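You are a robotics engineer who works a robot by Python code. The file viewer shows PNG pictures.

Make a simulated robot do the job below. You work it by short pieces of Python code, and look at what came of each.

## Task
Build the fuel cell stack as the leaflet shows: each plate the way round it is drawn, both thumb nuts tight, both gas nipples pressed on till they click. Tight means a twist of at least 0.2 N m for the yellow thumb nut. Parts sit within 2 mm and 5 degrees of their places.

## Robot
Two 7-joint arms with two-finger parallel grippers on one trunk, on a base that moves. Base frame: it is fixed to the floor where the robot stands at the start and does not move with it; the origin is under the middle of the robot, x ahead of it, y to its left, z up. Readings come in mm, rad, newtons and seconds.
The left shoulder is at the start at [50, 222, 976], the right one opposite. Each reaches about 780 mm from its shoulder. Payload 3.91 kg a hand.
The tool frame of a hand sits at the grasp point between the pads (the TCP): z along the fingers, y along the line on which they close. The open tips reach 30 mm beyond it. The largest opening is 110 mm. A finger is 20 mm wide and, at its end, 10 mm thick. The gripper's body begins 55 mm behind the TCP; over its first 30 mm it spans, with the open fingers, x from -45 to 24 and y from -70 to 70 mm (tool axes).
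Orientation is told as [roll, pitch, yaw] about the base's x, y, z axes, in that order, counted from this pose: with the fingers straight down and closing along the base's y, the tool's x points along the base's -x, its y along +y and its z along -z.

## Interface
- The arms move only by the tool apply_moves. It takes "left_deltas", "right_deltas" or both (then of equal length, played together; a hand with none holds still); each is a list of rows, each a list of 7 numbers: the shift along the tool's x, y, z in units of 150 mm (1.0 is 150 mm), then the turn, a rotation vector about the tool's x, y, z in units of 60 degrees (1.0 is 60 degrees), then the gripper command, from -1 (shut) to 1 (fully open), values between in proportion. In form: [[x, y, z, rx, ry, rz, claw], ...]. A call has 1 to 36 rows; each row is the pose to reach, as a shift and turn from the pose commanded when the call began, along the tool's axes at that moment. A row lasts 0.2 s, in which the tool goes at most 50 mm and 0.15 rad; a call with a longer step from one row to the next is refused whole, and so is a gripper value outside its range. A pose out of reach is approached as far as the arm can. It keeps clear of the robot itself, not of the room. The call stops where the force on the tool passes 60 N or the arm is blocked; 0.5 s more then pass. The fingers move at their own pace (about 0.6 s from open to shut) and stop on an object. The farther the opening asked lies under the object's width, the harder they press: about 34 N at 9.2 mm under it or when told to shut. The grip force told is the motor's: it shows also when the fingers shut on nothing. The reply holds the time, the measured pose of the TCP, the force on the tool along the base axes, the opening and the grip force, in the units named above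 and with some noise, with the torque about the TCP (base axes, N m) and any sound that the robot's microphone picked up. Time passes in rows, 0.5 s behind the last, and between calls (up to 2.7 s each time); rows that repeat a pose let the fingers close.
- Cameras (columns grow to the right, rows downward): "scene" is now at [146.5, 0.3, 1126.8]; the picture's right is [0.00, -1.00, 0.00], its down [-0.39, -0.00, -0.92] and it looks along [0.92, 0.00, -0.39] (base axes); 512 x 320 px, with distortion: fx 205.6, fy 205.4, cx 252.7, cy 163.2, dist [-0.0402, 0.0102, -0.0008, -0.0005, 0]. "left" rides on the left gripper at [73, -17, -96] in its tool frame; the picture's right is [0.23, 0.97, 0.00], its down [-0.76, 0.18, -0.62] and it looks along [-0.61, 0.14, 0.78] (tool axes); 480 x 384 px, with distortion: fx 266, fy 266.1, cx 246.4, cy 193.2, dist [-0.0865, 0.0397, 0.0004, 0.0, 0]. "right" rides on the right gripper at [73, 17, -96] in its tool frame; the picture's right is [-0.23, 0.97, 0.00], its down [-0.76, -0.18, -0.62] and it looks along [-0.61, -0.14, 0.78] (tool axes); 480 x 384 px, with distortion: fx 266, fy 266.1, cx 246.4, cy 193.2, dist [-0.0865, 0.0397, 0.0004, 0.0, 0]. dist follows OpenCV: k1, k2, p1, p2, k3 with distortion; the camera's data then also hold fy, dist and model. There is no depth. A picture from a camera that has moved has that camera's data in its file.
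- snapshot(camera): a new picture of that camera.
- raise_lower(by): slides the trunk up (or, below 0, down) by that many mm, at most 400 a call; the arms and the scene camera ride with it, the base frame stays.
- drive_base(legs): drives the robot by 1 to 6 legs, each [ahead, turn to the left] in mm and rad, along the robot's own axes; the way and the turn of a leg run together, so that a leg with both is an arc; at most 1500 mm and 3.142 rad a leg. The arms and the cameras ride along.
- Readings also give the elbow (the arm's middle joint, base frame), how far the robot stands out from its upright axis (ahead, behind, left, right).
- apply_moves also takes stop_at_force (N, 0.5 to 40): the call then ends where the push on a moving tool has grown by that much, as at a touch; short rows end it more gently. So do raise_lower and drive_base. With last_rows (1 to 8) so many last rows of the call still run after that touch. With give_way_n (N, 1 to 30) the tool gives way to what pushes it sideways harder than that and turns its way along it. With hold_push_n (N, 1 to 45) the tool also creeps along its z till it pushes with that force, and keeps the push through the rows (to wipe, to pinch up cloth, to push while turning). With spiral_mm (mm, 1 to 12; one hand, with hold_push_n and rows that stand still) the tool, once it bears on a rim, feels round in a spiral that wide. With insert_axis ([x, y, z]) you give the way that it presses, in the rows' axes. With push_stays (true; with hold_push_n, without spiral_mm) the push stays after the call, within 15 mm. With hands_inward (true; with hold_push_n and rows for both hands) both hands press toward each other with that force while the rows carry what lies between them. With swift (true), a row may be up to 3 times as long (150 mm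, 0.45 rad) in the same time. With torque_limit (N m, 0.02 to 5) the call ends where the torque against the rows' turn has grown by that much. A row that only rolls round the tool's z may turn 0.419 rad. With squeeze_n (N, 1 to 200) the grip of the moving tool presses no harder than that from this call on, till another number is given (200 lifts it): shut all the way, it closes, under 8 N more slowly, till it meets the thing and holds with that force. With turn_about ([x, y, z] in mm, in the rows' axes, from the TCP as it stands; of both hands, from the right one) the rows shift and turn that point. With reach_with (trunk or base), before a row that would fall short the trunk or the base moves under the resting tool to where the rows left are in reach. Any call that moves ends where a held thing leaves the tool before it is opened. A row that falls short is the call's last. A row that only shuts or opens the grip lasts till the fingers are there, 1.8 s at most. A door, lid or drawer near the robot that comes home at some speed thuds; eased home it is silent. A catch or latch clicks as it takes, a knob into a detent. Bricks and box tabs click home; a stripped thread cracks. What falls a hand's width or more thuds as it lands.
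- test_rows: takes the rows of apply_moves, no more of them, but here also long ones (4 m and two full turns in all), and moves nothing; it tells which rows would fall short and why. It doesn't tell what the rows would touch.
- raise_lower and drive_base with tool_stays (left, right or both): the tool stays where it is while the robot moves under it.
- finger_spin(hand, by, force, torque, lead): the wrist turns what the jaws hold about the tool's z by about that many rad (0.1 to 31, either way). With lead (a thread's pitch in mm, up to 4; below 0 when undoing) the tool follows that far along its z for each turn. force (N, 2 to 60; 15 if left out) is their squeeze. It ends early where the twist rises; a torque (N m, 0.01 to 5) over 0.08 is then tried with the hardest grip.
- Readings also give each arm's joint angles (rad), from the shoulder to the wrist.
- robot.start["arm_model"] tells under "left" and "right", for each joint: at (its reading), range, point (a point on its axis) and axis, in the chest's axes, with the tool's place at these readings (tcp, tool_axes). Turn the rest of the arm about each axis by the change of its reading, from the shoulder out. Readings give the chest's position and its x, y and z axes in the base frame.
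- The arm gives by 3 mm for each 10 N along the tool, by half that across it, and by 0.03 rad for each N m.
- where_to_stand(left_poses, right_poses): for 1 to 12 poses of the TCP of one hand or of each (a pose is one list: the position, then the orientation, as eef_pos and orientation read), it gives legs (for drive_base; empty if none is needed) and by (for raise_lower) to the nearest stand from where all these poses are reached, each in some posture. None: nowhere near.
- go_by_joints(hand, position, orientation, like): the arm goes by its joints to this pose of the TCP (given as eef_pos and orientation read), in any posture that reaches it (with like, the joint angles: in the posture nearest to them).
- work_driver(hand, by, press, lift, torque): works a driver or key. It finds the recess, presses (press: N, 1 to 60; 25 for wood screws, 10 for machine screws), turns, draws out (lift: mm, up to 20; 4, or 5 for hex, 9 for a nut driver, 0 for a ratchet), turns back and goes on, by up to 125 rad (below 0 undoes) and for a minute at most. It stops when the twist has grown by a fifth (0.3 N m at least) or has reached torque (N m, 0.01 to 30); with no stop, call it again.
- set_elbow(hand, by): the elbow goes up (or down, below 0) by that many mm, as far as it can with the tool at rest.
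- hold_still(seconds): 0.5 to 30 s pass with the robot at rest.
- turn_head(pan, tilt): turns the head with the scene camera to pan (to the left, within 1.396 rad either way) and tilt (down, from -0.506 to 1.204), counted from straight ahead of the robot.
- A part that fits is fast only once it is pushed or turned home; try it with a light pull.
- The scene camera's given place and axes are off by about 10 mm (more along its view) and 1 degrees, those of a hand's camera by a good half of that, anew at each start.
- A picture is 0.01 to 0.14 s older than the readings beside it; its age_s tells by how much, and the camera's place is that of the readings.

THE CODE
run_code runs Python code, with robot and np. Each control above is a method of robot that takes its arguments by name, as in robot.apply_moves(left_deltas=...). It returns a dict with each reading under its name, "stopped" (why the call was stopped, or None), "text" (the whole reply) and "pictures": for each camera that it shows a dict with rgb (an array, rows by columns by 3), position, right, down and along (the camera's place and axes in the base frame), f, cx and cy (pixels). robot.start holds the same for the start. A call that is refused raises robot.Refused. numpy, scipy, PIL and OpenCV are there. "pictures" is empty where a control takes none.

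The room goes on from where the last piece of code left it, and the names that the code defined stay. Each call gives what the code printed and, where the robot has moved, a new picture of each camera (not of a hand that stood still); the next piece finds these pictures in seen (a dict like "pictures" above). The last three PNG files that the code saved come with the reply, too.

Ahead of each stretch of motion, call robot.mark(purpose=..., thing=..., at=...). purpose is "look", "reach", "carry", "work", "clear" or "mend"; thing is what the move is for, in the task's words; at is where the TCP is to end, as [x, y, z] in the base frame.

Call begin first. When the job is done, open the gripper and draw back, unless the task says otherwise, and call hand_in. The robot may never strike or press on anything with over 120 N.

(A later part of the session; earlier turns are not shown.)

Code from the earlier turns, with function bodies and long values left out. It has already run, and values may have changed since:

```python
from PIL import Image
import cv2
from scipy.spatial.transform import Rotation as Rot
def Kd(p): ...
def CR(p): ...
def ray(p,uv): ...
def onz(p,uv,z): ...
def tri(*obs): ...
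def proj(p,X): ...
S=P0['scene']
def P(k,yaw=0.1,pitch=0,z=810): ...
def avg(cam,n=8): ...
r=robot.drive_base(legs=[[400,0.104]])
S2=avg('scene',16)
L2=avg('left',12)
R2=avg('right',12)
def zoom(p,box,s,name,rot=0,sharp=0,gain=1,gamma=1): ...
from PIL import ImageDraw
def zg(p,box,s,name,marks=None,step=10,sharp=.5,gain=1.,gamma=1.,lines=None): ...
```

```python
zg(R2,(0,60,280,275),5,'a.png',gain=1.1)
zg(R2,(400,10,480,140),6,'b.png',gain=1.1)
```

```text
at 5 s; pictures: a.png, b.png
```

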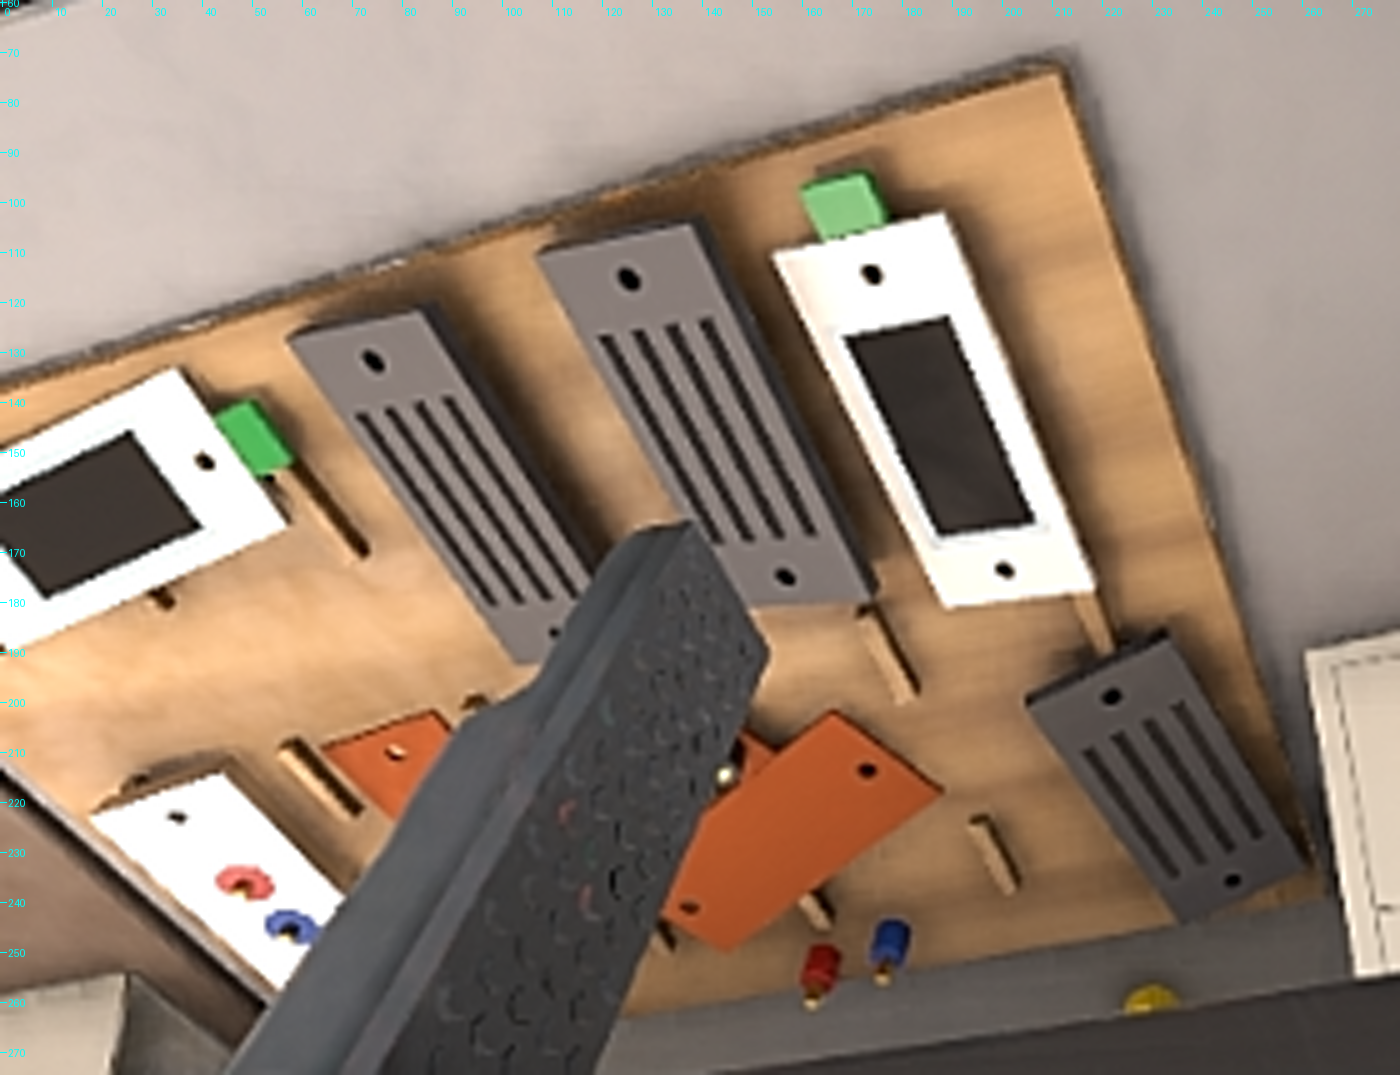

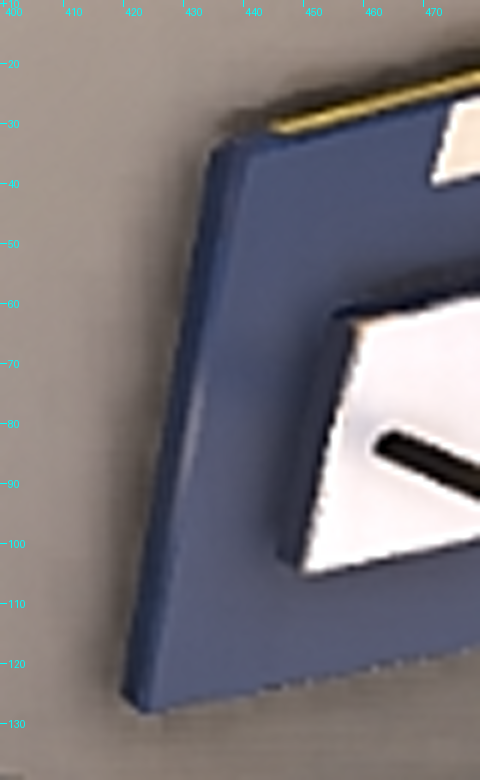

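```python
from scipy.optimize import least_squares
V={'S2':('scene',S2),'L2':('left',L2),'R2':('right',R2)}
OBS={}
def add(view,box,s,d,w=1.):
    for k,(x,y) in d.items(): OBS[(view,k)]=(np.array([box[0]+x/s-.5,box[1]+y/s-.5]),w)
add('L2',(200,0),8,{'bFR':(239,542),'bFL':(953,727),'bBR':(181,857),'bBL':(846,1009),'rodR':(274,724),'rodL':(838,856),'tipR':(260,838),'tipL':(902,985),'nut1':(978,57),'lab1':(368,337),'lab2':(938,486),'lab3':(349,426),'lab4':(908,571),'fBR':(33,983),'fFR':(140,267)})
add('S2',(70,190),8,{'bFR':(862,428),'bFL':(318,411),'bBR':(924,241),'bBL':(441,231),'rodR':(847,325),'rodL':(427,316),'tipR':(796,152),'tipL':(340,144),'nut1':(209,874),'lab1':(760,594),'lab2':(307,581),'lab3':(777,532),'lab4':(343,520),'fBR':(1059,178),'fFR':(936,606)})
add('R2',(400,10),6,{'bFR':(357,322),'bBR':(300,574),'rodR':(387,443),'lab1':(452,102),'lab3':(431,187),'fBR':(143,715),'fFR':(243,138)})
add('S2',(305,145),7,{'m1n':(557,767),'m1f':(378,470),'d2n':(862,817),'d2f':(628,500),'d3n':(1191,803),'d3f':(892,491),'m2l':(1417,749),'d1n':(260,341),'d1f':(127,179),'c1n':(512,325),'c1f':(703,230),'c2n':(1080,422),'c2f':(840,241),'tpn':(1370,395),'tpf':(1101,214),'trayFL':(348,934),'blue':(483,143),'red':(557,133),'c1a':(426,297),'c1b':(555,384),'c1c':(655,191),'c1d':(795,259),'c2a':(1180,441),'c2b':(1040,459),'d1a':(353,346),'d1b':(208,384),'d1c':(175,151),'m1a':(678,816),'m1b':(477,806),'m1c':(436,451),'m1d':(285,434),'post1':(683,333)})
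add('R2',(0,60),5,{'m1n':(871,273),'m1f':(1004,569),'d2n':(629,278),'d2f':(785,576),'d3n':(373,360),'d3f':(556,633),'m2l':(205,461),'d1n':(1112,697),'d1f':(1233,880),'c1n':(867,770),'c1f':(689,907),'c2n':(396,751),'tpn':(177,817),'trayFL':(1057,70),'blue':(883,977),'red':(812,1001),'c1a':(943,790),'c1b':(835,711),'c1c':(727,952),'c2a':(322,747),'c2b':(433,711),'d1a':(1026,703),'d1b':(1166,637),'d1c':(1183,923),'m1a':(773,254),'m1b':(943,212),'m1c':(946,608),'m1d':(1095,589),'post1':(726,774)})
CAL={c:np.zeros(6) for c in ('scene','left','right')}
def corr(p,e):
    q=dict(p);R=CR(p);u,_,vt=np.linalg.svd(R);R=u@vt
    q['position']=np.array(p['position'])+R@e[:3];R2_=R@Rot.from_rotvec(e[3:]).as_matrix()
    q['right'],q['down'],q['along']=R2_.T;return q
def cv(name): c,p=V[name]; return corr(p,CAL[c]+VE.get(name,0))
VE={};PT={}
CONS=[]
def BA(verbose=True):
    global PT
    from collections import Counter
    cnt=Counter(k for v,k in OBS); names=[k for k in cnt if cnt[k]>=2]; views=list(V); cams=list(CAL)
    X0=[PT[k] if k in PT else tri(*[(cv(v),o[0]) for (v,kk),o in OBS.items() if kk==k])[0] for k in names]
    x0=np.concatenate([CAL[c] for c in cams]+[VE.get(v,np.zeros(6)) for v in views]+X0)
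    byv={v:[(names.index(k),o[0],o[1]) for (vv,k),o in OBS.items() if vv==v and k in names] for v in views}
    n0=18+6*len(views)
    def f(x,det=False):
        X=x[n0:].reshape(-1,3);res=[];D={}
        for i,c in enumerate(cams):
            s=(8,.015) if c=='scene' else (4,.008)
            res+=[x[6*i:6*i+3]/s[0],x[6*i+3:6*i+6]/s[1]]
        for j,v in enumerate(views):
            c,p=V[v];i=cams.index(c);e=x[18+6*j:24+6*j]
            res+=[e[:3]/.3,e[3:]/.0015]
            if not byv[v]: continue
            q=corr(p,x[6*i:6*i+6]+e)
            d=proj(q,X[[b[0] for b in byv[v]]])-np.array([b[1] for b in byv[v]])
            D[v]=d;res.append((d*np.array([b[2] for b in byv[v]])[:,None]).ravel()/.35)
        Pd=dict(zip(names,X));Cd={c:x[6*i:6*i+6] for i,c in enumerate(cams)}
        for g in CONS: res.append(np.atleast_1d(g(Pd,Cd)))
        return D if det else np.concatenate(res)
    s=least_squares(f,x0,x_scale='jac',loss='soft_l1',f_scale=2.)
    x=s.x
    for i,c in enumerate(cams): CAL[c]=x[6*i:6*i+6]
    for j,v in enumerate(views): VE[v]=x[18+6*j:24+6*j]
    PT.update(dict(zip(names,x[n0:].reshape(-1,3))))
    sd=np.sqrt(np.diag(np.linalg.inv(s.jac.T@s.jac)))
    D=f(x,True)
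    for i,c in enumerate(cams): print(c,CAL[c][:3],CAL[c][3:]*1000,'sd',sd[6*i:6*i+3],sd[6*i+3:6*i+6]*1000)
    for v in D:
        e=np.linalg.norm(D[v],axis=1);print(v,'rms %.2f'%np.sqrt((e**2).mean()),VE[v][:3],VE[v][3:]*1000,[(names[b[0]],round(ee,1)) for b,ee in zip(byv[v],e) if ee>.9])
    if verbose:
        for i,k in enumerate(names):
            if verbose is True or k in verbose: print(k,PT[k].round(1),sd[n0+3*i:n0+3*i+3].round(1))
def flat(ks,s=.2): return lambda P,C:(np.array([P[k][2] for k in ks])-np.mean([P[k][2] for k in ks]))/s
CONS+= [flat(['bFR','bFL','bBR','bBL','rodR','rodL']),flat(['lab1','lab2','lab3','lab4']),lambda P,C:np.r_[P['rodR'][:2]-P['tipR'][:2],P['rodL'][:2]-P['tipL'][:2]]/.2,flat(['d2n','d2f','d3n','d3f'],1.)]
BA()
```

```text
scene [ 0.483 12.651  2.671] [-17.797  -5.322 -11.071] sd [3.122 4.327 4.06 ] [6.556 5.946 4.866]
left [-0.849  3.393 -9.661] [ 7.166 -0.688 -0.637] sd [3.751 3.562 4.32 ] [5.998 5.69  5.457]
right [ 1.688 -1.479  5.18 ] [-1.709 -7.915 -0.225] sd [3.841 3.206 3.991] [5.918 5.989 5.174]
S2 rms 0.23 [0.001 0.014 0.004] [-0.153 -0.052 -0.104] []
L2 rms 0.22 [-0.005  0.018 -0.035] [ 0.231 -0.024 -0.022] []
R2 rms 0.23 [ 0.009 -0.008  0.024] [-0.06  -0.25  -0.008] []
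bFR [765.6 203.8 761.1] [ 4.9  4.7 10.5]
bFL [751.9 336.8 761.1] [ 4.9  7.4 10.5]
bBR [822.7 210.6 761.2] [ 5.9  4.8 10.5]
bBL [808.7 343.1 761.2] [ 5.8  7.6 10.5]
rodR [793.2 219.7 761.2] [ 5.3  4.9 10.5]
rodL [781.2 327.8 761.2] [ 5.3  7.2 10.5]
tipR [793.2 219.7 822.3] [5.3 4.9 9.1]
tipL [781.2 327.8 822.3] [5.3 7.2 9.2]
nut1 [657.3 293.6 751.2] [ 3.9  6.4 10.7]
lab1 [728.3 215.1 750. ] [ 4.4  4.9 10.7]
lab2 [717.  318.1 750. ] [ 4.4  7.  10.7]
lab3 [743.3 217.  750. ] [ 4.6  4.9 10.7]
lab4 [731.9 319.9 750. ] [ 4.6  7.  10.7]
fBR [862.1 189.7 749. ] [ 6.7  4.6 11. ]
fFR [730.4 175.3 749.5] [ 4.4  4.2 10.7]
m1n [ 791.4 -185.4  754.3] [ 5.4  7.1 10.6]
m1f [ 898.6 -170.7  754.5] [ 7.7  6.9 10.8]
d2n [ 780.3 -254.7  760.2] [ 5.3  8.6 10.4]
d2f [ 888.  -243.5  760.3] [ 7.4  8.5 10.4]
d3n [ 793.5 -344.7  760.1] [ 5.7 10.9 10.4]
d3f [ 900.9 -333.   760.3] [ 7.8 10.7 10.4]
m2l [ 820.3 -423.8  756.3] [ 6.5 13.2 10.9]
d1n [ 952.9 -143.5  761.2] [ 9.1  6.4 10.8]
d1f [1054.  -113.2  760.3] [12.   6.1 11.2]
c1n [ 984.4 -246.4  752.2] [10.2  9.  11.2]
c1f [1040.9 -339.2  763.3] [12.3 11.8 11.4]
c2n [ 952.7 -430.3  751.9] [ 9.8 14.  11.4]
tpn [ 967.6 -532.3  761.6] [10.6 17.2 11.4]
trayFL [ 745.9 -121.4  742.5] [ 4.6  5.6 10.8]
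blue [1086.7 -267.6  769.5] [13.7 10.  11.4]
red [1100.1 -304.2  768.9] [14.4 11.1 11.6]
c1a [ 999.8 -220.4  750.7] [10.6  8.4 11.3]
c1b [ 956.  -251.2  749.3] [ 9.4  9.  11.2]
c1c [1075.8 -337.8  758.3] [13.6 12.  11.8]
c2a [ 948.  -461.   750.6] [ 9.8 14.9 11.5]
c2b [ 940.6 -412.2  744.2] [ 9.4 13.4 11.5]
d1a [ 947.4 -173.   766.6] [ 9.   7.1 10.6]
d1b [ 930.2 -120.5  759.2] [ 8.4  5.9 10.8]
d1c [1075.3 -136.8  762.2] [12.8  6.6 11.3]
m1a [ 783.  -214.3  749.9] [ 5.3  7.7 10.7]
m1b [ 776.4 -159.3  755.4] [ 5.1  6.5 10.5]
m1c [ 915.4 -196.4  749.4] [ 8.2  7.6 11. ]
m1d [ 906.4 -140.6  760.5] [ 7.9  6.3 10.7]
post1 [ 962.8 -290.4  771.4] [ 9.8 10.1 10.8]
at 5 s; pictures: none, as the robot has not moved
```

```python
q=cv('S2')
print('nut2',onz(q,(332.2,156),751.2))
for uv in [(147,196),(312,196.5)]: print('leaflet foot',onz(q,uv,740))
print('leaf top', tri((q,(313,76)),(corr(S,CAL['scene']),(267,98))))
qq=corr(S,CAL['scene'])
for uv in [(118,219),(440,199)]: print('edge',onz(qq,uv,740))
for uv in [(0,61),(180,1)]: print('edge',onz(cv('right' and 'R2'),uv,740))
def stand(legs,p=(400.8,20,0.106)):
    x,y,h=p
    for a,t in legs:
        c=a*(np.sinc(t/2/np.pi));x+=c*np.cos(h+t/2);y+=c*np.sin(h+t/2);h+=t
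    return np.array([x,y,h])
G={'fix':[787,274,800,0,0,-1.46],'fixh':[787,274,870,0,0,-1.46],'c1':[1012,-293,785,0,0,-1.02],'c2':[1005,-425,780,0,0,.1],'top':[1020,-525,780,0,0,.1],'m2':[825,-478,780,0,0,1.67],'m1':[845,-178,780,0,0,-3.0],'nip':[1100,-304,780,0,0,-1],'nut2':[1170,-180,775,0,0,-1]}
def ws(ps):
    r=robot.where_to_stand(right_poses=ps); return r['text'].replace('\n',' '),(stand(r['legs']) if r.get('legs') is not None else None)
print(ws(list(G.values())))
print(ws([G[k] for k in G if k!='nut2']))
for x in (1150,1200,1250,1300,1350,1400): print(x,ws([[x,-180,790,0,0,-1]]))
```

```text
nut2 [1157.709 -163.768  751.2  ]
leaflet foot [904.337 352.288 740.   ]
leaflet foot [956.329 -73.787 740.   ]
leaf top (array([1118.239,  -54.568, 1006.243]), [0.2, 0.2])
edge [589.374 377.048 740.   ]
edge [ 708.237 -618.902  740.   ]
edge [ 688.42 -407.92  740.  ]
edge [ 658.067 -141.939  740.   ]
('legs: [[0.0, -1.571], [150.0, 0.0], [0.0, 2.618]] by: -100.0', array([ 416.64 , -129.161,    1.153]))
('legs: [[0.0, -1.571], [150.0, 0.0], [0.0, 2.618]] by: -100.0', array([ 416.64 , -129.161,    1.153]))
1150 ('legs: [[0.0, -0.785], [106.1, 0.0], [0.0, 1.047]] by: 0.0', array([483.367, -46.632,   0.368]))
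1200 ('legs: [[0.0, -1.571], [225.0, 0.0], [0.0, 2.618]] by: 0.0', array([ 424.56 , -203.742,    1.153]))
1250 ('legs: None by: None', None)
1300 ('legs: None by: None', None)
1350 ('legs: None by: None', None)
1400 ('legs: None by: None', None)
at 5 s; pictures: scene
```

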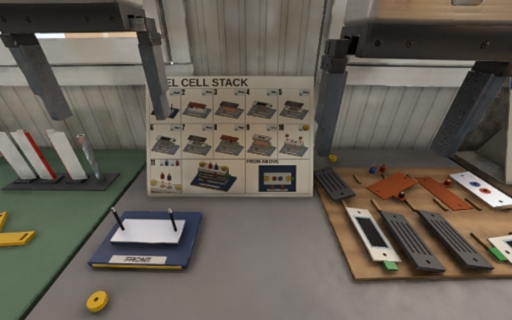

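```python
AM=robot.start['arm_model']
R0=np.diag([-1.,1,-1])
def ori(r,p,y): return Rot.from_euler('xyz',[r,p,y]).as_matrix()@R0
def rpy(R): return Rot.from_matrix(R@R0).as_euler('xyz')
def fk(h,q):
    m=AM[h];R=np.eye(3);t=np.zeros(3);pts=[]
    for i in range(7):
        a=np.array(m['axis'][i]);a/=np.linalg.norm(a);p=np.array(m['point'][i]);pts.append(R@p+t)
        Ri=Rot.from_rotvec(a*(q[i]-m['at'][i])).as_matrix()
        t=R@(p-Ri@p)+t;R=R@Ri
    return R@np.array(m['tcp'])+t,R@np.array(m['tool_axes']).T,pts
def ik(h,p,R,q0,chest):
    cp=np.array([chest[0],chest[1],chest[3]]);Rc=Rot.from_euler('z',chest[2]).as_matrix()
    pl=Rc.T@(np.array(p)-cp);Rl=Rc.T@R;rg=np.array(AM[h]['range'])
    def f(q):
        a,B,_=fk(h,q);return np.r_[(a-pl),Rot.from_matrix(B@Rl.T).as_rotvec()*300,(q-q0)*3]
    s=least_squares(f,np.clip(q0,rg[:,0]+.02,rg[:,1]-.02),bounds=(rg[:,0]+.01,rg[:,1]-.01),max_nfev=40)
    return s.x,np.linalg.norm(s.fun[:6]),Rc@fk(h,s.x)[2][3]+cp
def follow(h,seq,q,chest,n=6):
    prev=np.array(seq[0][1],float)
    for name,P_ in seq[1:]:
        P_=np.array(P_,float);worst=0
        for t in np.linspace(0,1,n+1)[1:]:
            x=prev+(P_-prev)*t;q,e,el=ik(h,x[:3],ori(*x[3:]),q,chest);worst=max(worst,e)
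        print(name,q.round(2),'err %.1f worst %.1f'%(e,worst),el.round(0));prev=P_
    return q
ch=(477,-42,0.381,976)
F=[787,274,860,0,0,-1.46]
seq=[('s',[818,-41,1035,0,0,.381]),('c1',[1012,-293,780,0,0,-1.02]),('F',F),('d',[835,-250,780,0,0,-3.04]),('F',F),('m1',[845,-178,780,0,0,-3.0]),('F',F),('m2',[825,-478,780,0,0,-4.61]),('F',F),('c2',[1005,-425,780,0,0,.1]),('F',F),('top',[1020,-525,780,0,0,.1]),('F',F),('nut2',[1158,-164,775,0,0,-1.5])]
follow('right',seq,np.array(AM['right']['at']),ch)
```

```text
c1 [ 1.54  1.38 -1.56  1.73 -1.58  1.56 -1.39] err 0.0 worst 0.0 [ 783. -469.  974.]
F [ 1.73 -0.37 -1.5   0.94 -1.45  1.67  0.02] err 0.1 worst 0.1 [ 806.  -13. 1020.]
d [ 1.61  1.67 -1.64  2.47 -1.59  1.56  1.09] err 0.0 worst 0.1 [ 709. -510.  974.]
F [ 1.73 -0.37 -1.51  0.94 -1.45  1.66  0.02] err 0.1 worst 0.1 [ 806.  -13. 1021.]
m1 [ 1.63  1.34 -1.66  2.42 -1.59  1.54  1.32] err 0.0 worst 0.1 [ 793. -462.  979.]
F [ 1.73 -0.37 -1.51  0.94 -1.45  1.66  0.02] err 0.1 worst 0.1 [ 806.  -13. 1021.]
m2 [ 1.69  2.25 -1.64  2.08 -1.62  1.63  1.68] err 0.0 worst 12.4 [ 540. -520.  955.]
F [ 1.74 -0.37 -1.51  0.94 -1.44  1.66  0.02] err 0.1 worst 12.4 [ 806.  -13. 1022.]
c2 [ 1.55  1.6  -1.57  1.56 -1.57  1.55 -2.9 ] err 0.0 worst 0.0 [ 727. -502.  976.]
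F [ 1.75 -0.37 -1.53  0.94 -1.42  1.65  0.02] err 0.1 worst 0.1 [ 805.  -13. 1025.]
top [ 0.97  1.66 -1.06  1.41 -1.58  1.48 -2.99] err 47.3 worst 47.3 [ 716. -507.  988.]
F [ 1.61 -0.39 -1.32  0.94 -1.69  1.78  0.02] err 0.1 worst 0.1 [805.  -8. 991.]
nut2 [ 1.45  0.64 -1.33  0.79 -1.76  1.63 -1.13] err 0.1 worst 0.1 [ 898. -288.  952.]
at 5 s; pictures: none, as the robot has not moved
```

```python
q=cv('S2')
for a,b,z in (('c2n','c2f',751),('tpn','tpf',761.5)):
    A=onz(q,OBS[('S2',a)][0],z);B=onz(q,OBS[('S2',b)][0],z);print(A,B,(A+B)/2,np.linalg.norm(A-B),np.arctan2(*(B-A)[1::-1]))
for ch in [(443,-70,.656,976),(446,-95,.656,976),(430,-110,.85,976),(417,-129,1.153,976),(417,-129,1.153,876)]:
    print(ch)
    seq=[('s',[818,-41,1035,0,0,.381]),('c1',[1012,-293,780,0,0,-1.02]),('F',F),('m2',[825,-478,780,0,0,-4.61]),('F',F),('c2',[1005,-425,780,0,0,.1]),('F',F),('top',[1020,-525,780,0,0,.1-6.283]),('F',F),('nut2',[1158,-164,775,0,0,-1.5]),('nut1',[657,294,775,0,0,-1.5]),('rodL',[781,328,860,0,0,-1.5])]
    follow('right',seq,np.array(AM['right']['at']),ch,4)
```

```text
[ 953.782 -431.333  751.   ] [1058.    -407.386  751.   ] [1005.891 -419.36   751.   ] 106.9344800817415 0.2258608646797399
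[ 967.709 -532.329  761.5  ] [1075.713 -517.796  761.5  ] [1021.711 -525.063  761.5  ] 108.9776258721196 0.13375756219985857
(443, -70, 0.656, 976)
c1 [ 1.73  1.72 -1.73  1.77 -1.59  1.58 -1.41] err 0.0 worst 0.0 [ 781. -466.  969.]
F [ 1.77 -0.05 -1.62  1.08 -1.37  1.61  0.1 ] err 0.1 worst 0.1 [ 828.  -11. 1034.]
m2 [ 1.37  2.56 -1.59  2.06 -1.48  1.38  1.62] err 2.1 worst 8.9 [ 545. -501. 1024.]
F [ 1.67 -0.05 -1.45  1.08 -1.54  1.72  0.11] err 0.1 worst 8.9 [ 830.   -8. 1007.]
c2 [ 1.5   1.93 -1.55  1.58 -1.55  1.53 -2.93] err 0.1 worst 0.1 [ 725. -494.  982.]
F [ 1.71 -0.05 -1.52  1.08 -1.47  1.68  0.11] err 0.1 worst 0.1 [ 830.  -10. 1017.]
top [ 1.68  1.9  -1.64  1.19 -1.61  1.59  2.99] err 0.0 worst 0.1 [ 733. -491.  967.]
F [ 1.71 -0.05 -1.51  1.08 -1.48  1.68  0.11] err 0.2 worst 0.2 [ 830.  -10. 1017.]
nut2 [ 1.55  1.01 -1.58  0.92 -1.56  1.54 -1.08] err 0.1 worst 0.1 [ 904. -301.  972.]
nut1 [ 1.55 -0.27 -1.58  1.17 -1.59  1.56  0.45] err 0.1 worst 0.1 [782.  34. 969.]
rodL [ 1.7  -0.33 -1.49  0.59 -1.53  1.69 -0.06] err 0.1 worst 0.1 [ 764.   42. 1014.]
(446, -95, 0.656, 976)
c1 [ 1.62  1.67 -1.64  1.8  -1.58  1.56 -1.33] err 0.0 worst 0.0 [ 795. -483.  974.]
F [ 1.73 -0.16 -1.57  0.89 -1.43  1.65  0.03] err 0.1 worst 0.1 [ 808.  -13. 1023.]
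m2 [ 1.43  2.56 -1.58  2.15 -1.52  1.44  1.71] err 2.1 worst 17.7 [ 546. -527. 1008.]
F [ 1.69 -0.16 -1.48  0.89 -1.53  1.7   0.04] err 0.2 worst 17.7 [ 809.  -12. 1012.]
c2 [ 1.52  1.91 -1.56  1.65 -1.56  1.54 -2.85] err 0.1 worst 0.1 [ 732. -518.  980.]
F [ 1.71 -0.16 -1.53  0.89 -1.47  1.67  0.03] err 0.1 worst 0.1 [ 809.  -12. 1019.]
top [ 0.61  1.99 -1.17  1.3  -1.07  1.2   2.99] err 0.4 worst 0.4 [ 749. -495. 1065.]
F [ 1.59 -0.18 -1.28  0.89 -1.74  1.8   0.03] err 0.2 worst 0.2 [807.  -7. 986.]
nut2 [ 1.38  0.95 -1.24  0.92 -1.77  1.65 -1.04] err 0.1 worst 0.1 [ 910. -311.  947.]
nut1 [ 1.41 -0.38 -1.38  0.98 -1.84  1.69  0.34] err 0.1 worst 0.1 [754.  23. 936.]
rodL [ 1.73 -0.39 -1.57  0.48 -1.46  1.65 -0.1 ] err 14.6 worst 14.6 [ 750.   25. 1017.]
(430, -110, 0.85, 976)
c1 [ 1.9   1.95 -1.8   1.83 -1.67  1.68 -1.39] err 0.0 worst 0.2 [ 786. -471.  941.]
F [ 1.8   0.12 -1.7   1.08 -1.32  1.58  0.12] err 0.1 worst 0.1 [ 834.  -11. 1041.]
m2 [ 1.93  2.56 -1.53  1.95 -1.76  2.    1.68] err 58.4 worst 58.4 [ 620. -505.  893.]
F [ 1.75  0.12 -1.62  1.08 -1.4   1.63  0.13] err 0.1 worst 19.3 [ 836.  -10. 1028.]
c2 [ 1.67  2.16 -1.62  1.64 -1.63  1.61 -2.91] err 0.1 worst 0.1 [ 727. -501.  960.]
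F [ 1.74  0.12 -1.59  1.08 -1.43  1.65  0.13] err 0.1 worst 0.1 [ 837.   -9. 1025.]
top [ 1.95  2.14 -1.63  1.27 -1.85  1.76  2.99] err 0.1 worst 0.1 [ 737. -492.  921.]
F [ 1.74  0.12 -1.6   1.08 -1.42  1.65  0.13] err 0.2 worst 0.2 [ 836.  -10. 1025.]
nut2 [ 1.62  1.24 -1.69  1.02 -1.52  1.52 -1.02] err 0.1 worst 0.1 [ 912. -315.  979.]
nut1 [ 1.59 -0.11 -1.64  1.15 -1.52  1.51  0.46] err 0.1 worst 0.1 [785.  36. 980.]
rodL [ 1.72 -0.16 -1.58  0.59 -1.47  1.67 -0.04] err 0.1 worst 0.1 [ 770.   41. 1018.]
(417, -129, 1.153, 976)
c1 [ 1.33  2.36 -1.56  1.82 -1.44  1.38 -1.51] err 0.0 worst 0.2 [ 768. -439. 1023.]
F [ 1.59  0.57 -1.35  1.38 -1.6   1.8   0.29] err 0.0 worst 0.1 [877.   7. 985.]
m2 [ 1.83  2.56 -1.43  1.33 -1.84  2.    1.36] err 143.9 worst 143.9 [ 713. -457.  918.]
F [ 1.75  0.58 -1.61  1.38 -1.44  1.66  0.28] err 0.1 worst 68.7 [ 878.    1. 1022.]
c2 [ 1.55  2.53 -1.59  1.6  -1.57  1.54 -2.99] err 10.2 worst 10.2 [ 718. -462.  980.]
F [ 1.66  0.58 -1.46  1.38 -1.53  1.74  0.29] err 0.1 worst 0.1 [ 878.    5. 1001.]
top [ 1.66  2.45 -1.54  1.12 -1.67  1.62  2.86] err 0.1 worst 0.1 [ 740. -454.  958.]
F [ 1.68  0.58 -1.49  1.38 -1.51  1.72  0.29] err 0.1 worst 0.1 [ 879.    4. 1006.]
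nut2 [ 1.56  1.68 -1.6   1.12 -1.55  1.53 -1.05] err 0.1 worst 0.1 [ 907. -307.  976.]
nut1 [ 1.56  0.32 -1.59  1.43 -1.58  1.55  0.62] err 0.0 worst 0.1 [826.  60. 972.]
rodL [ 1.69  0.38 -1.53  1.06 -1.51  1.7   0.2 ] err 0.0 worst 0.0 [ 838.   47. 1012.]
(417, -129, 1.153, 876)
c1 [ 1.48  2.33 -1.25  1.77 -1.45  1.81 -1.5 ] err 0.0 worst 163.0 [ 773. -439.  900.]
F [ 1.79  0.49 -1.32  1.23 -1.5   1.96  0.24] err 0.1 worst 0.3 [861.  18. 939.]
m2 [ 1.53  2.56 -1.28  1.35 -1.57  2.    1.42] err 140.1 worst 140.1 [ 709. -463.  893.]
F [ 1.78  0.49 -1.32  1.23 -1.5   1.96  0.24] err 0.1 worst 52.9 [861.  18. 938.]
c2 [ 1.55  2.49 -1.27  1.56 -1.57  1.86 -2.99] err 11.5 worst 11.5 [ 729. -458.  886.]
F [ 1.8   0.5  -1.35  1.23 -1.48  1.95  0.24] err 0.1 worst 0.1 [861.  16. 943.]
top [ 1.5   2.41 -1.25  1.06 -1.66  1.83  2.84] err 0.1 worst 0.1 [ 751. -450.  897.]
F [ 1.8   0.5  -1.35  1.23 -1.48  1.95  0.24] err 0.1 worst 0.1 [861.  16. 942.]
nut2 [ 1.7   1.63 -1.34  1.06 -1.76  1.88 -1.08] err 0.1 worst 0.1 [ 914. -293.  881.]
nut1 [ 1.7   0.3  -1.46  1.39 -1.48  1.74  0.61] err 0.0 worst 0.1 [820.  61. 914.]
rodL [ 1.85  0.28 -1.45  0.86 -1.5   1.89  0.12] err 0.0 worst 0.0 [812.  56. 957.]
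at 5 s; pictures: none, as the robot has not moved
```

```python
robot.mark(purpose='reach',thing='a stand that reaches the plates and the stack',at=[778,0,1035])
r=robot.drive_base(legs=[[0,-1.5],[86,0],[38,1.994]]); print(r['stopped'])
r=robot.turn_head(pan=-0.75,tilt=0.65); print(r['text'])
ST=r
S3=avg('scene',12);L3=avg('left',8);R3=avg('right',8)
```

```text
None
time: 16.1
left_eef_pos: [652.5, 271.5, 1051.2]
left_orientation: [0.001, -0.003, 0.609]
left_ft_force: [0.1, -0.1, 1.0]
left_torque: [-0.01, 0.01, 0.01]
left_width: 110.2
left_gripper_force: 0.0
left_joint angles: [2.136, 0.686, -1.396, 1.695, -1.025, 2.011, -1.967]
left_elbow: [427.1, 394.5, 1106.8]
right_eef_pos: [778.4, 3.8, 1036.4]
right_orientation: [0.003, -0.001, 0.609]
right_ft_force: [-0.4, -0.5, -0.5]
right_torque: [-0.01, 0.02, -0.03]
right_width: 110.0
right_gripper_force: 0.1
right_joint angles: [2.018, 0.613, -1.197, 1.876, -0.979, 2.011, -1.669]
right_elbow: [889.7, -230.1, 1095.2]
trunk travel left (down, up): [-218.0, 264.0]
robot x, y, heading: [444.8, -79.4, 0.602]
stands out: [413.0, 293.0, 462.0, 445.0]
chest position: [445.8, -73.7, 976.7]
chest axes: [[0.8206, 0.5715, 0.0], [-0.5715, 0.8206, 0.0], [0.0, 0.0, 1.0]]
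head pan, tilt: [-0.749, 0.651]
at 16 s; pictures: scene, right, left
```

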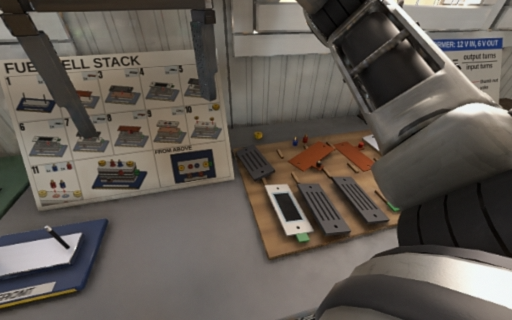

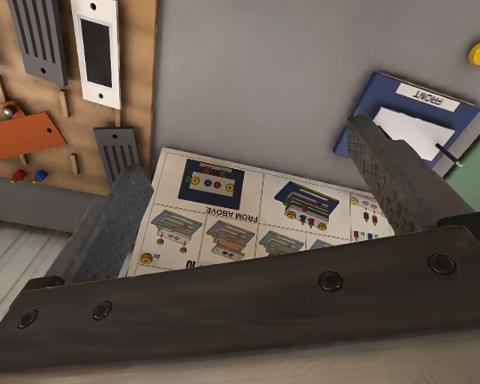

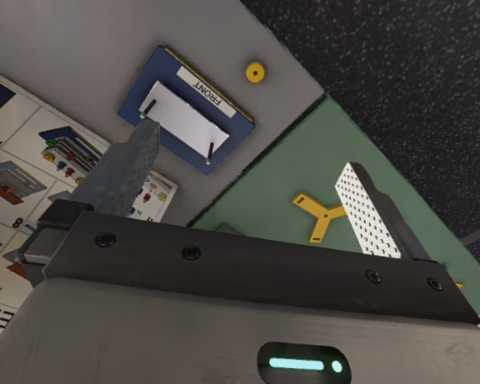

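```python
V.update({'S3':('scene',S3),'L3':('left',L3),'R3':('right',R3)})
zoom(S3,(0,45,240,215),6,'a.png',sharp=1.0,gain=1.5)
zoom(R3,(120,140,400,280),6,'b.png',rot=180,sharp=.5,gain=1.2)
zoom(L3,(0,70,190,330),5,'c.png',rot=180,sharp=.8,gain=1.4)
```

```text
at 16 s; pictures: a.png, b.png, c.png
```

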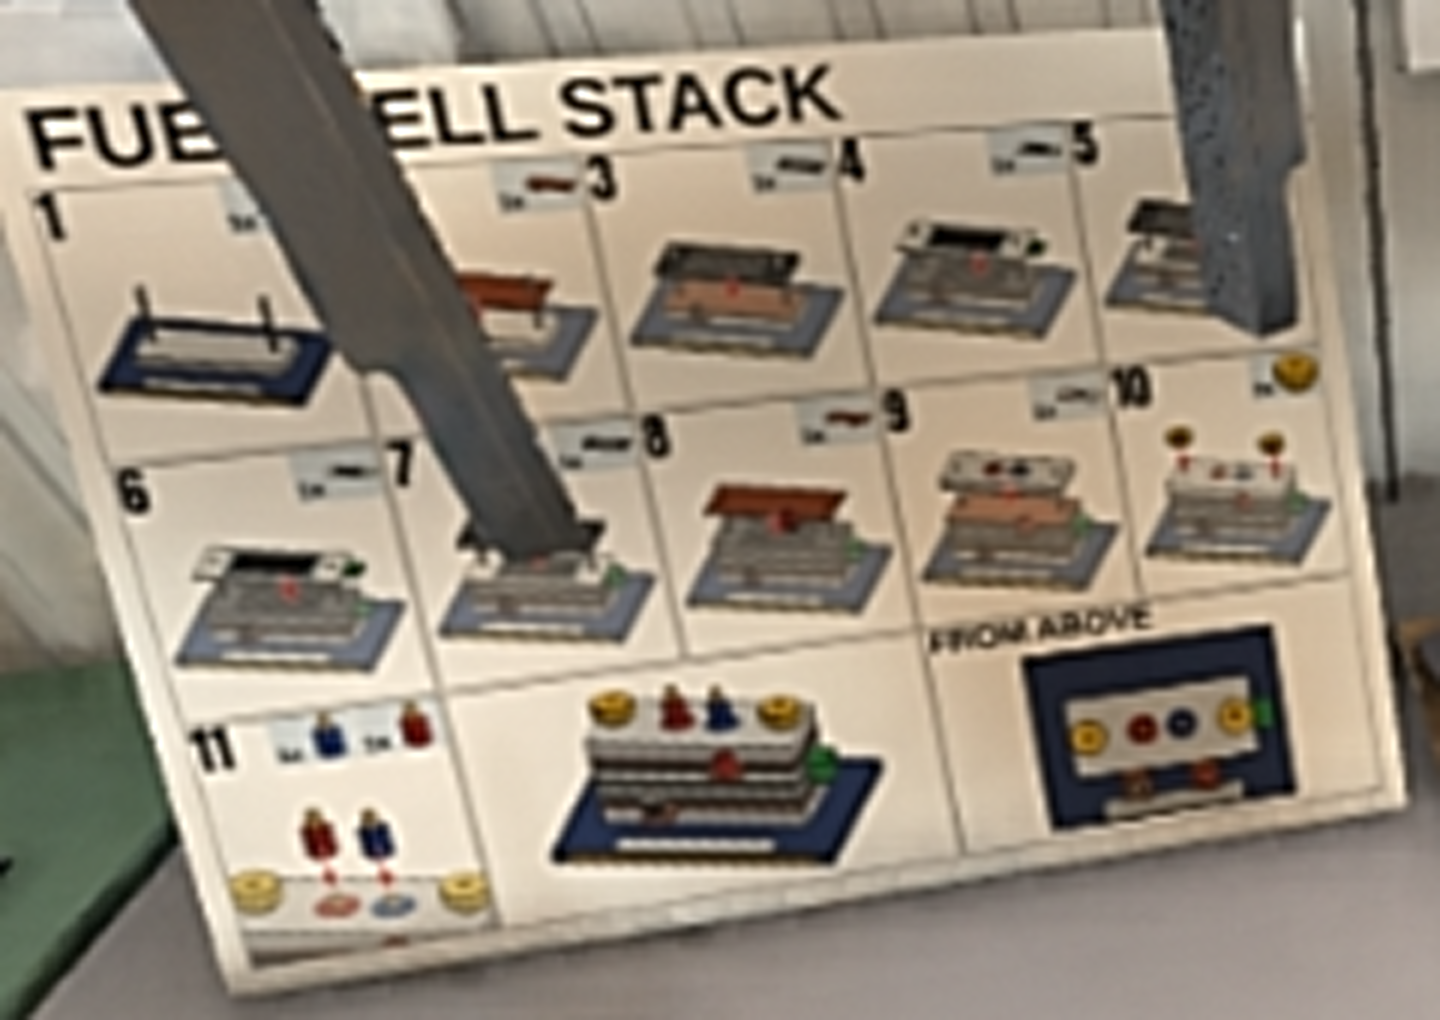

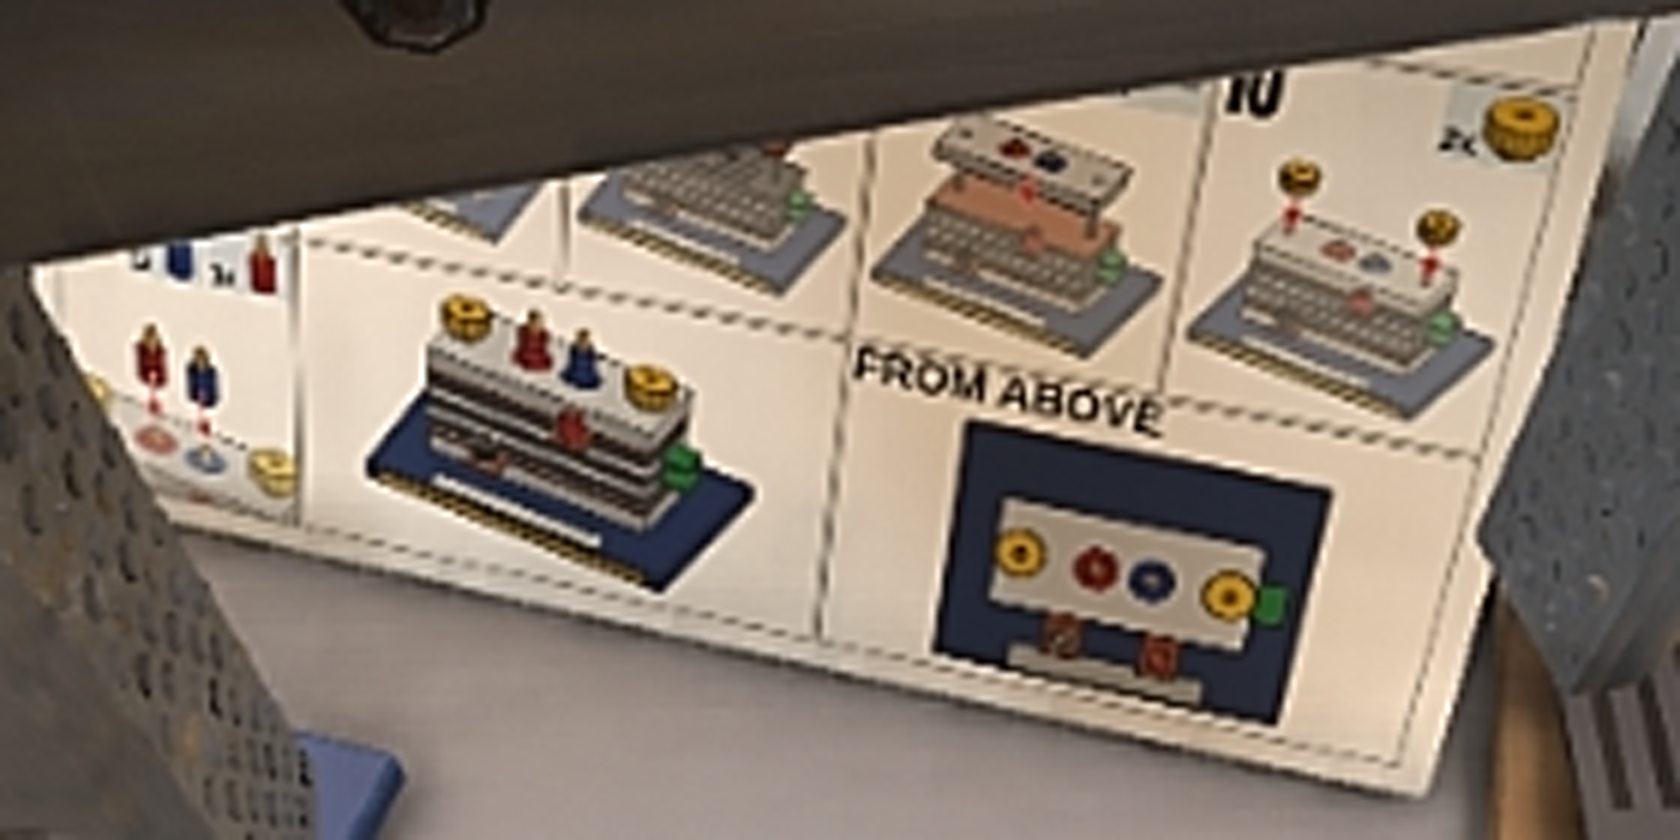

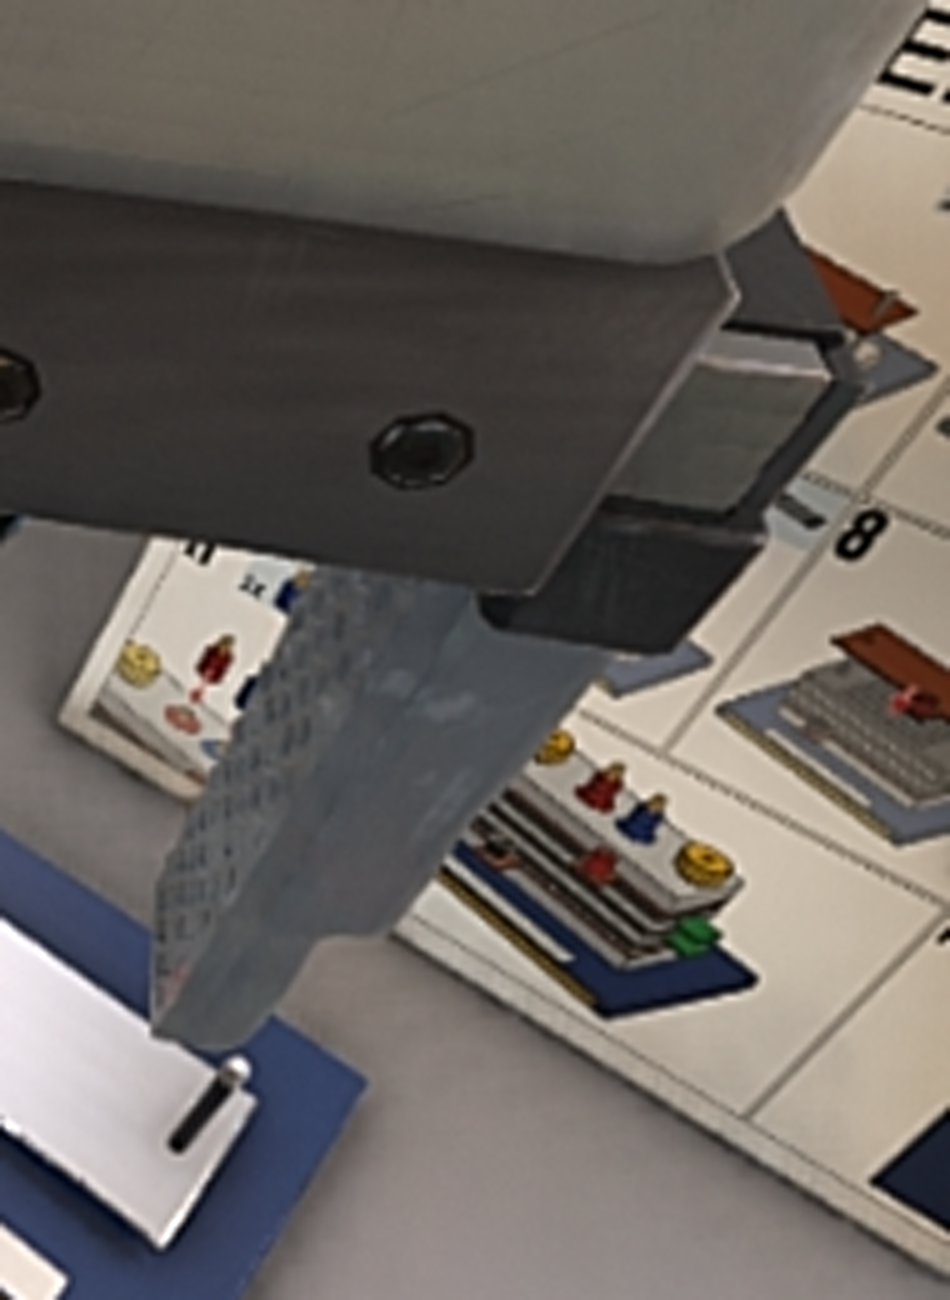

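```python
def show(v,box,s,name,keys=None,**kw):
    q=cv(v);ks=[k for k in (keys or PT) if (PT[k]-q['position'])@q['along']>.45*np.linalg.norm(PT[k]-q['position'])]
    uv=proj(q,[PT[k] for k in ks]) if ks else []
    im=zg(V[v][1],box,s,None,**kw);d=ImageDraw.Draw(im);out={}
    for k,(u,w) in zip(ks,uv):
        x,y=(u-box[0]+.5)*s,(w-box[1]+.5)*s
        if 0<x<im.width and 0<y<im.height:
            d.ellipse([x-1.5,y-1.5,x+1.5,y+1.5],fill='lime');d.text((x+10,y+8),k,fill='lime');out[k]=(round(x),round(y))
    im.save(name);print(v,out)
show('R3',(0,0,160,190),6,'a.png',gain=1.3)
show('R3',(320,30,480,190),7,'b.png',gain=1.1)
show('L3',(110,35,280,180),8,'c.png',gain=1.3)
```

```text
R3 {'m1n': (555, 36), 'm1f': (602, 572), 'd2f': (258, 421), 'd1n': (688, 817), 'd1f': (767, 1139), 'c1n': (295, 778), 'blue': (209, 1088), 'red': (80, 1084), 'c1a': (404, 856), 'c1b': (274, 668), 'd1a': (562, 770), 'd1b': (791, 765), 'm1b': (696, 7), 'm1c': (500, 593), 'm1d': (717, 654), 'post1': (43, 673)}
R3 {'bFR': (420, 532), 'bFL': (944, 705), 'bBR': (282, 776), 'bBL': (773, 920), 'rodR': (399, 676), 'rodL': (813, 802), 'tipR': (523, 816), 'tipL': (982, 949), 'lab1': (561, 364), 'lab2': (980, 508), 'lab3': (519, 437), 'lab4': (929, 574), 'fBR': (92, 862), 'fFR': (393, 292)}
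L3 {'bFR': (382, 367), 'bFL': (949, 814), 'bBR': (233, 601), 'bBL': (782, 995), 'rodR': (361, 532), 'rodL': (818, 871), 'tipR': (259, 657), 'tipL': (783, 1026), 'nut1': (1159, 312), 'lab1': (575, 252), 'lab2': (1013, 616), 'lab3': (530, 319), 'lab4': (965, 671), 'fBR': (56, 635), 'fFR': (392, 83)}
at 16 s; pictures: a.png, b.png, c.png
```

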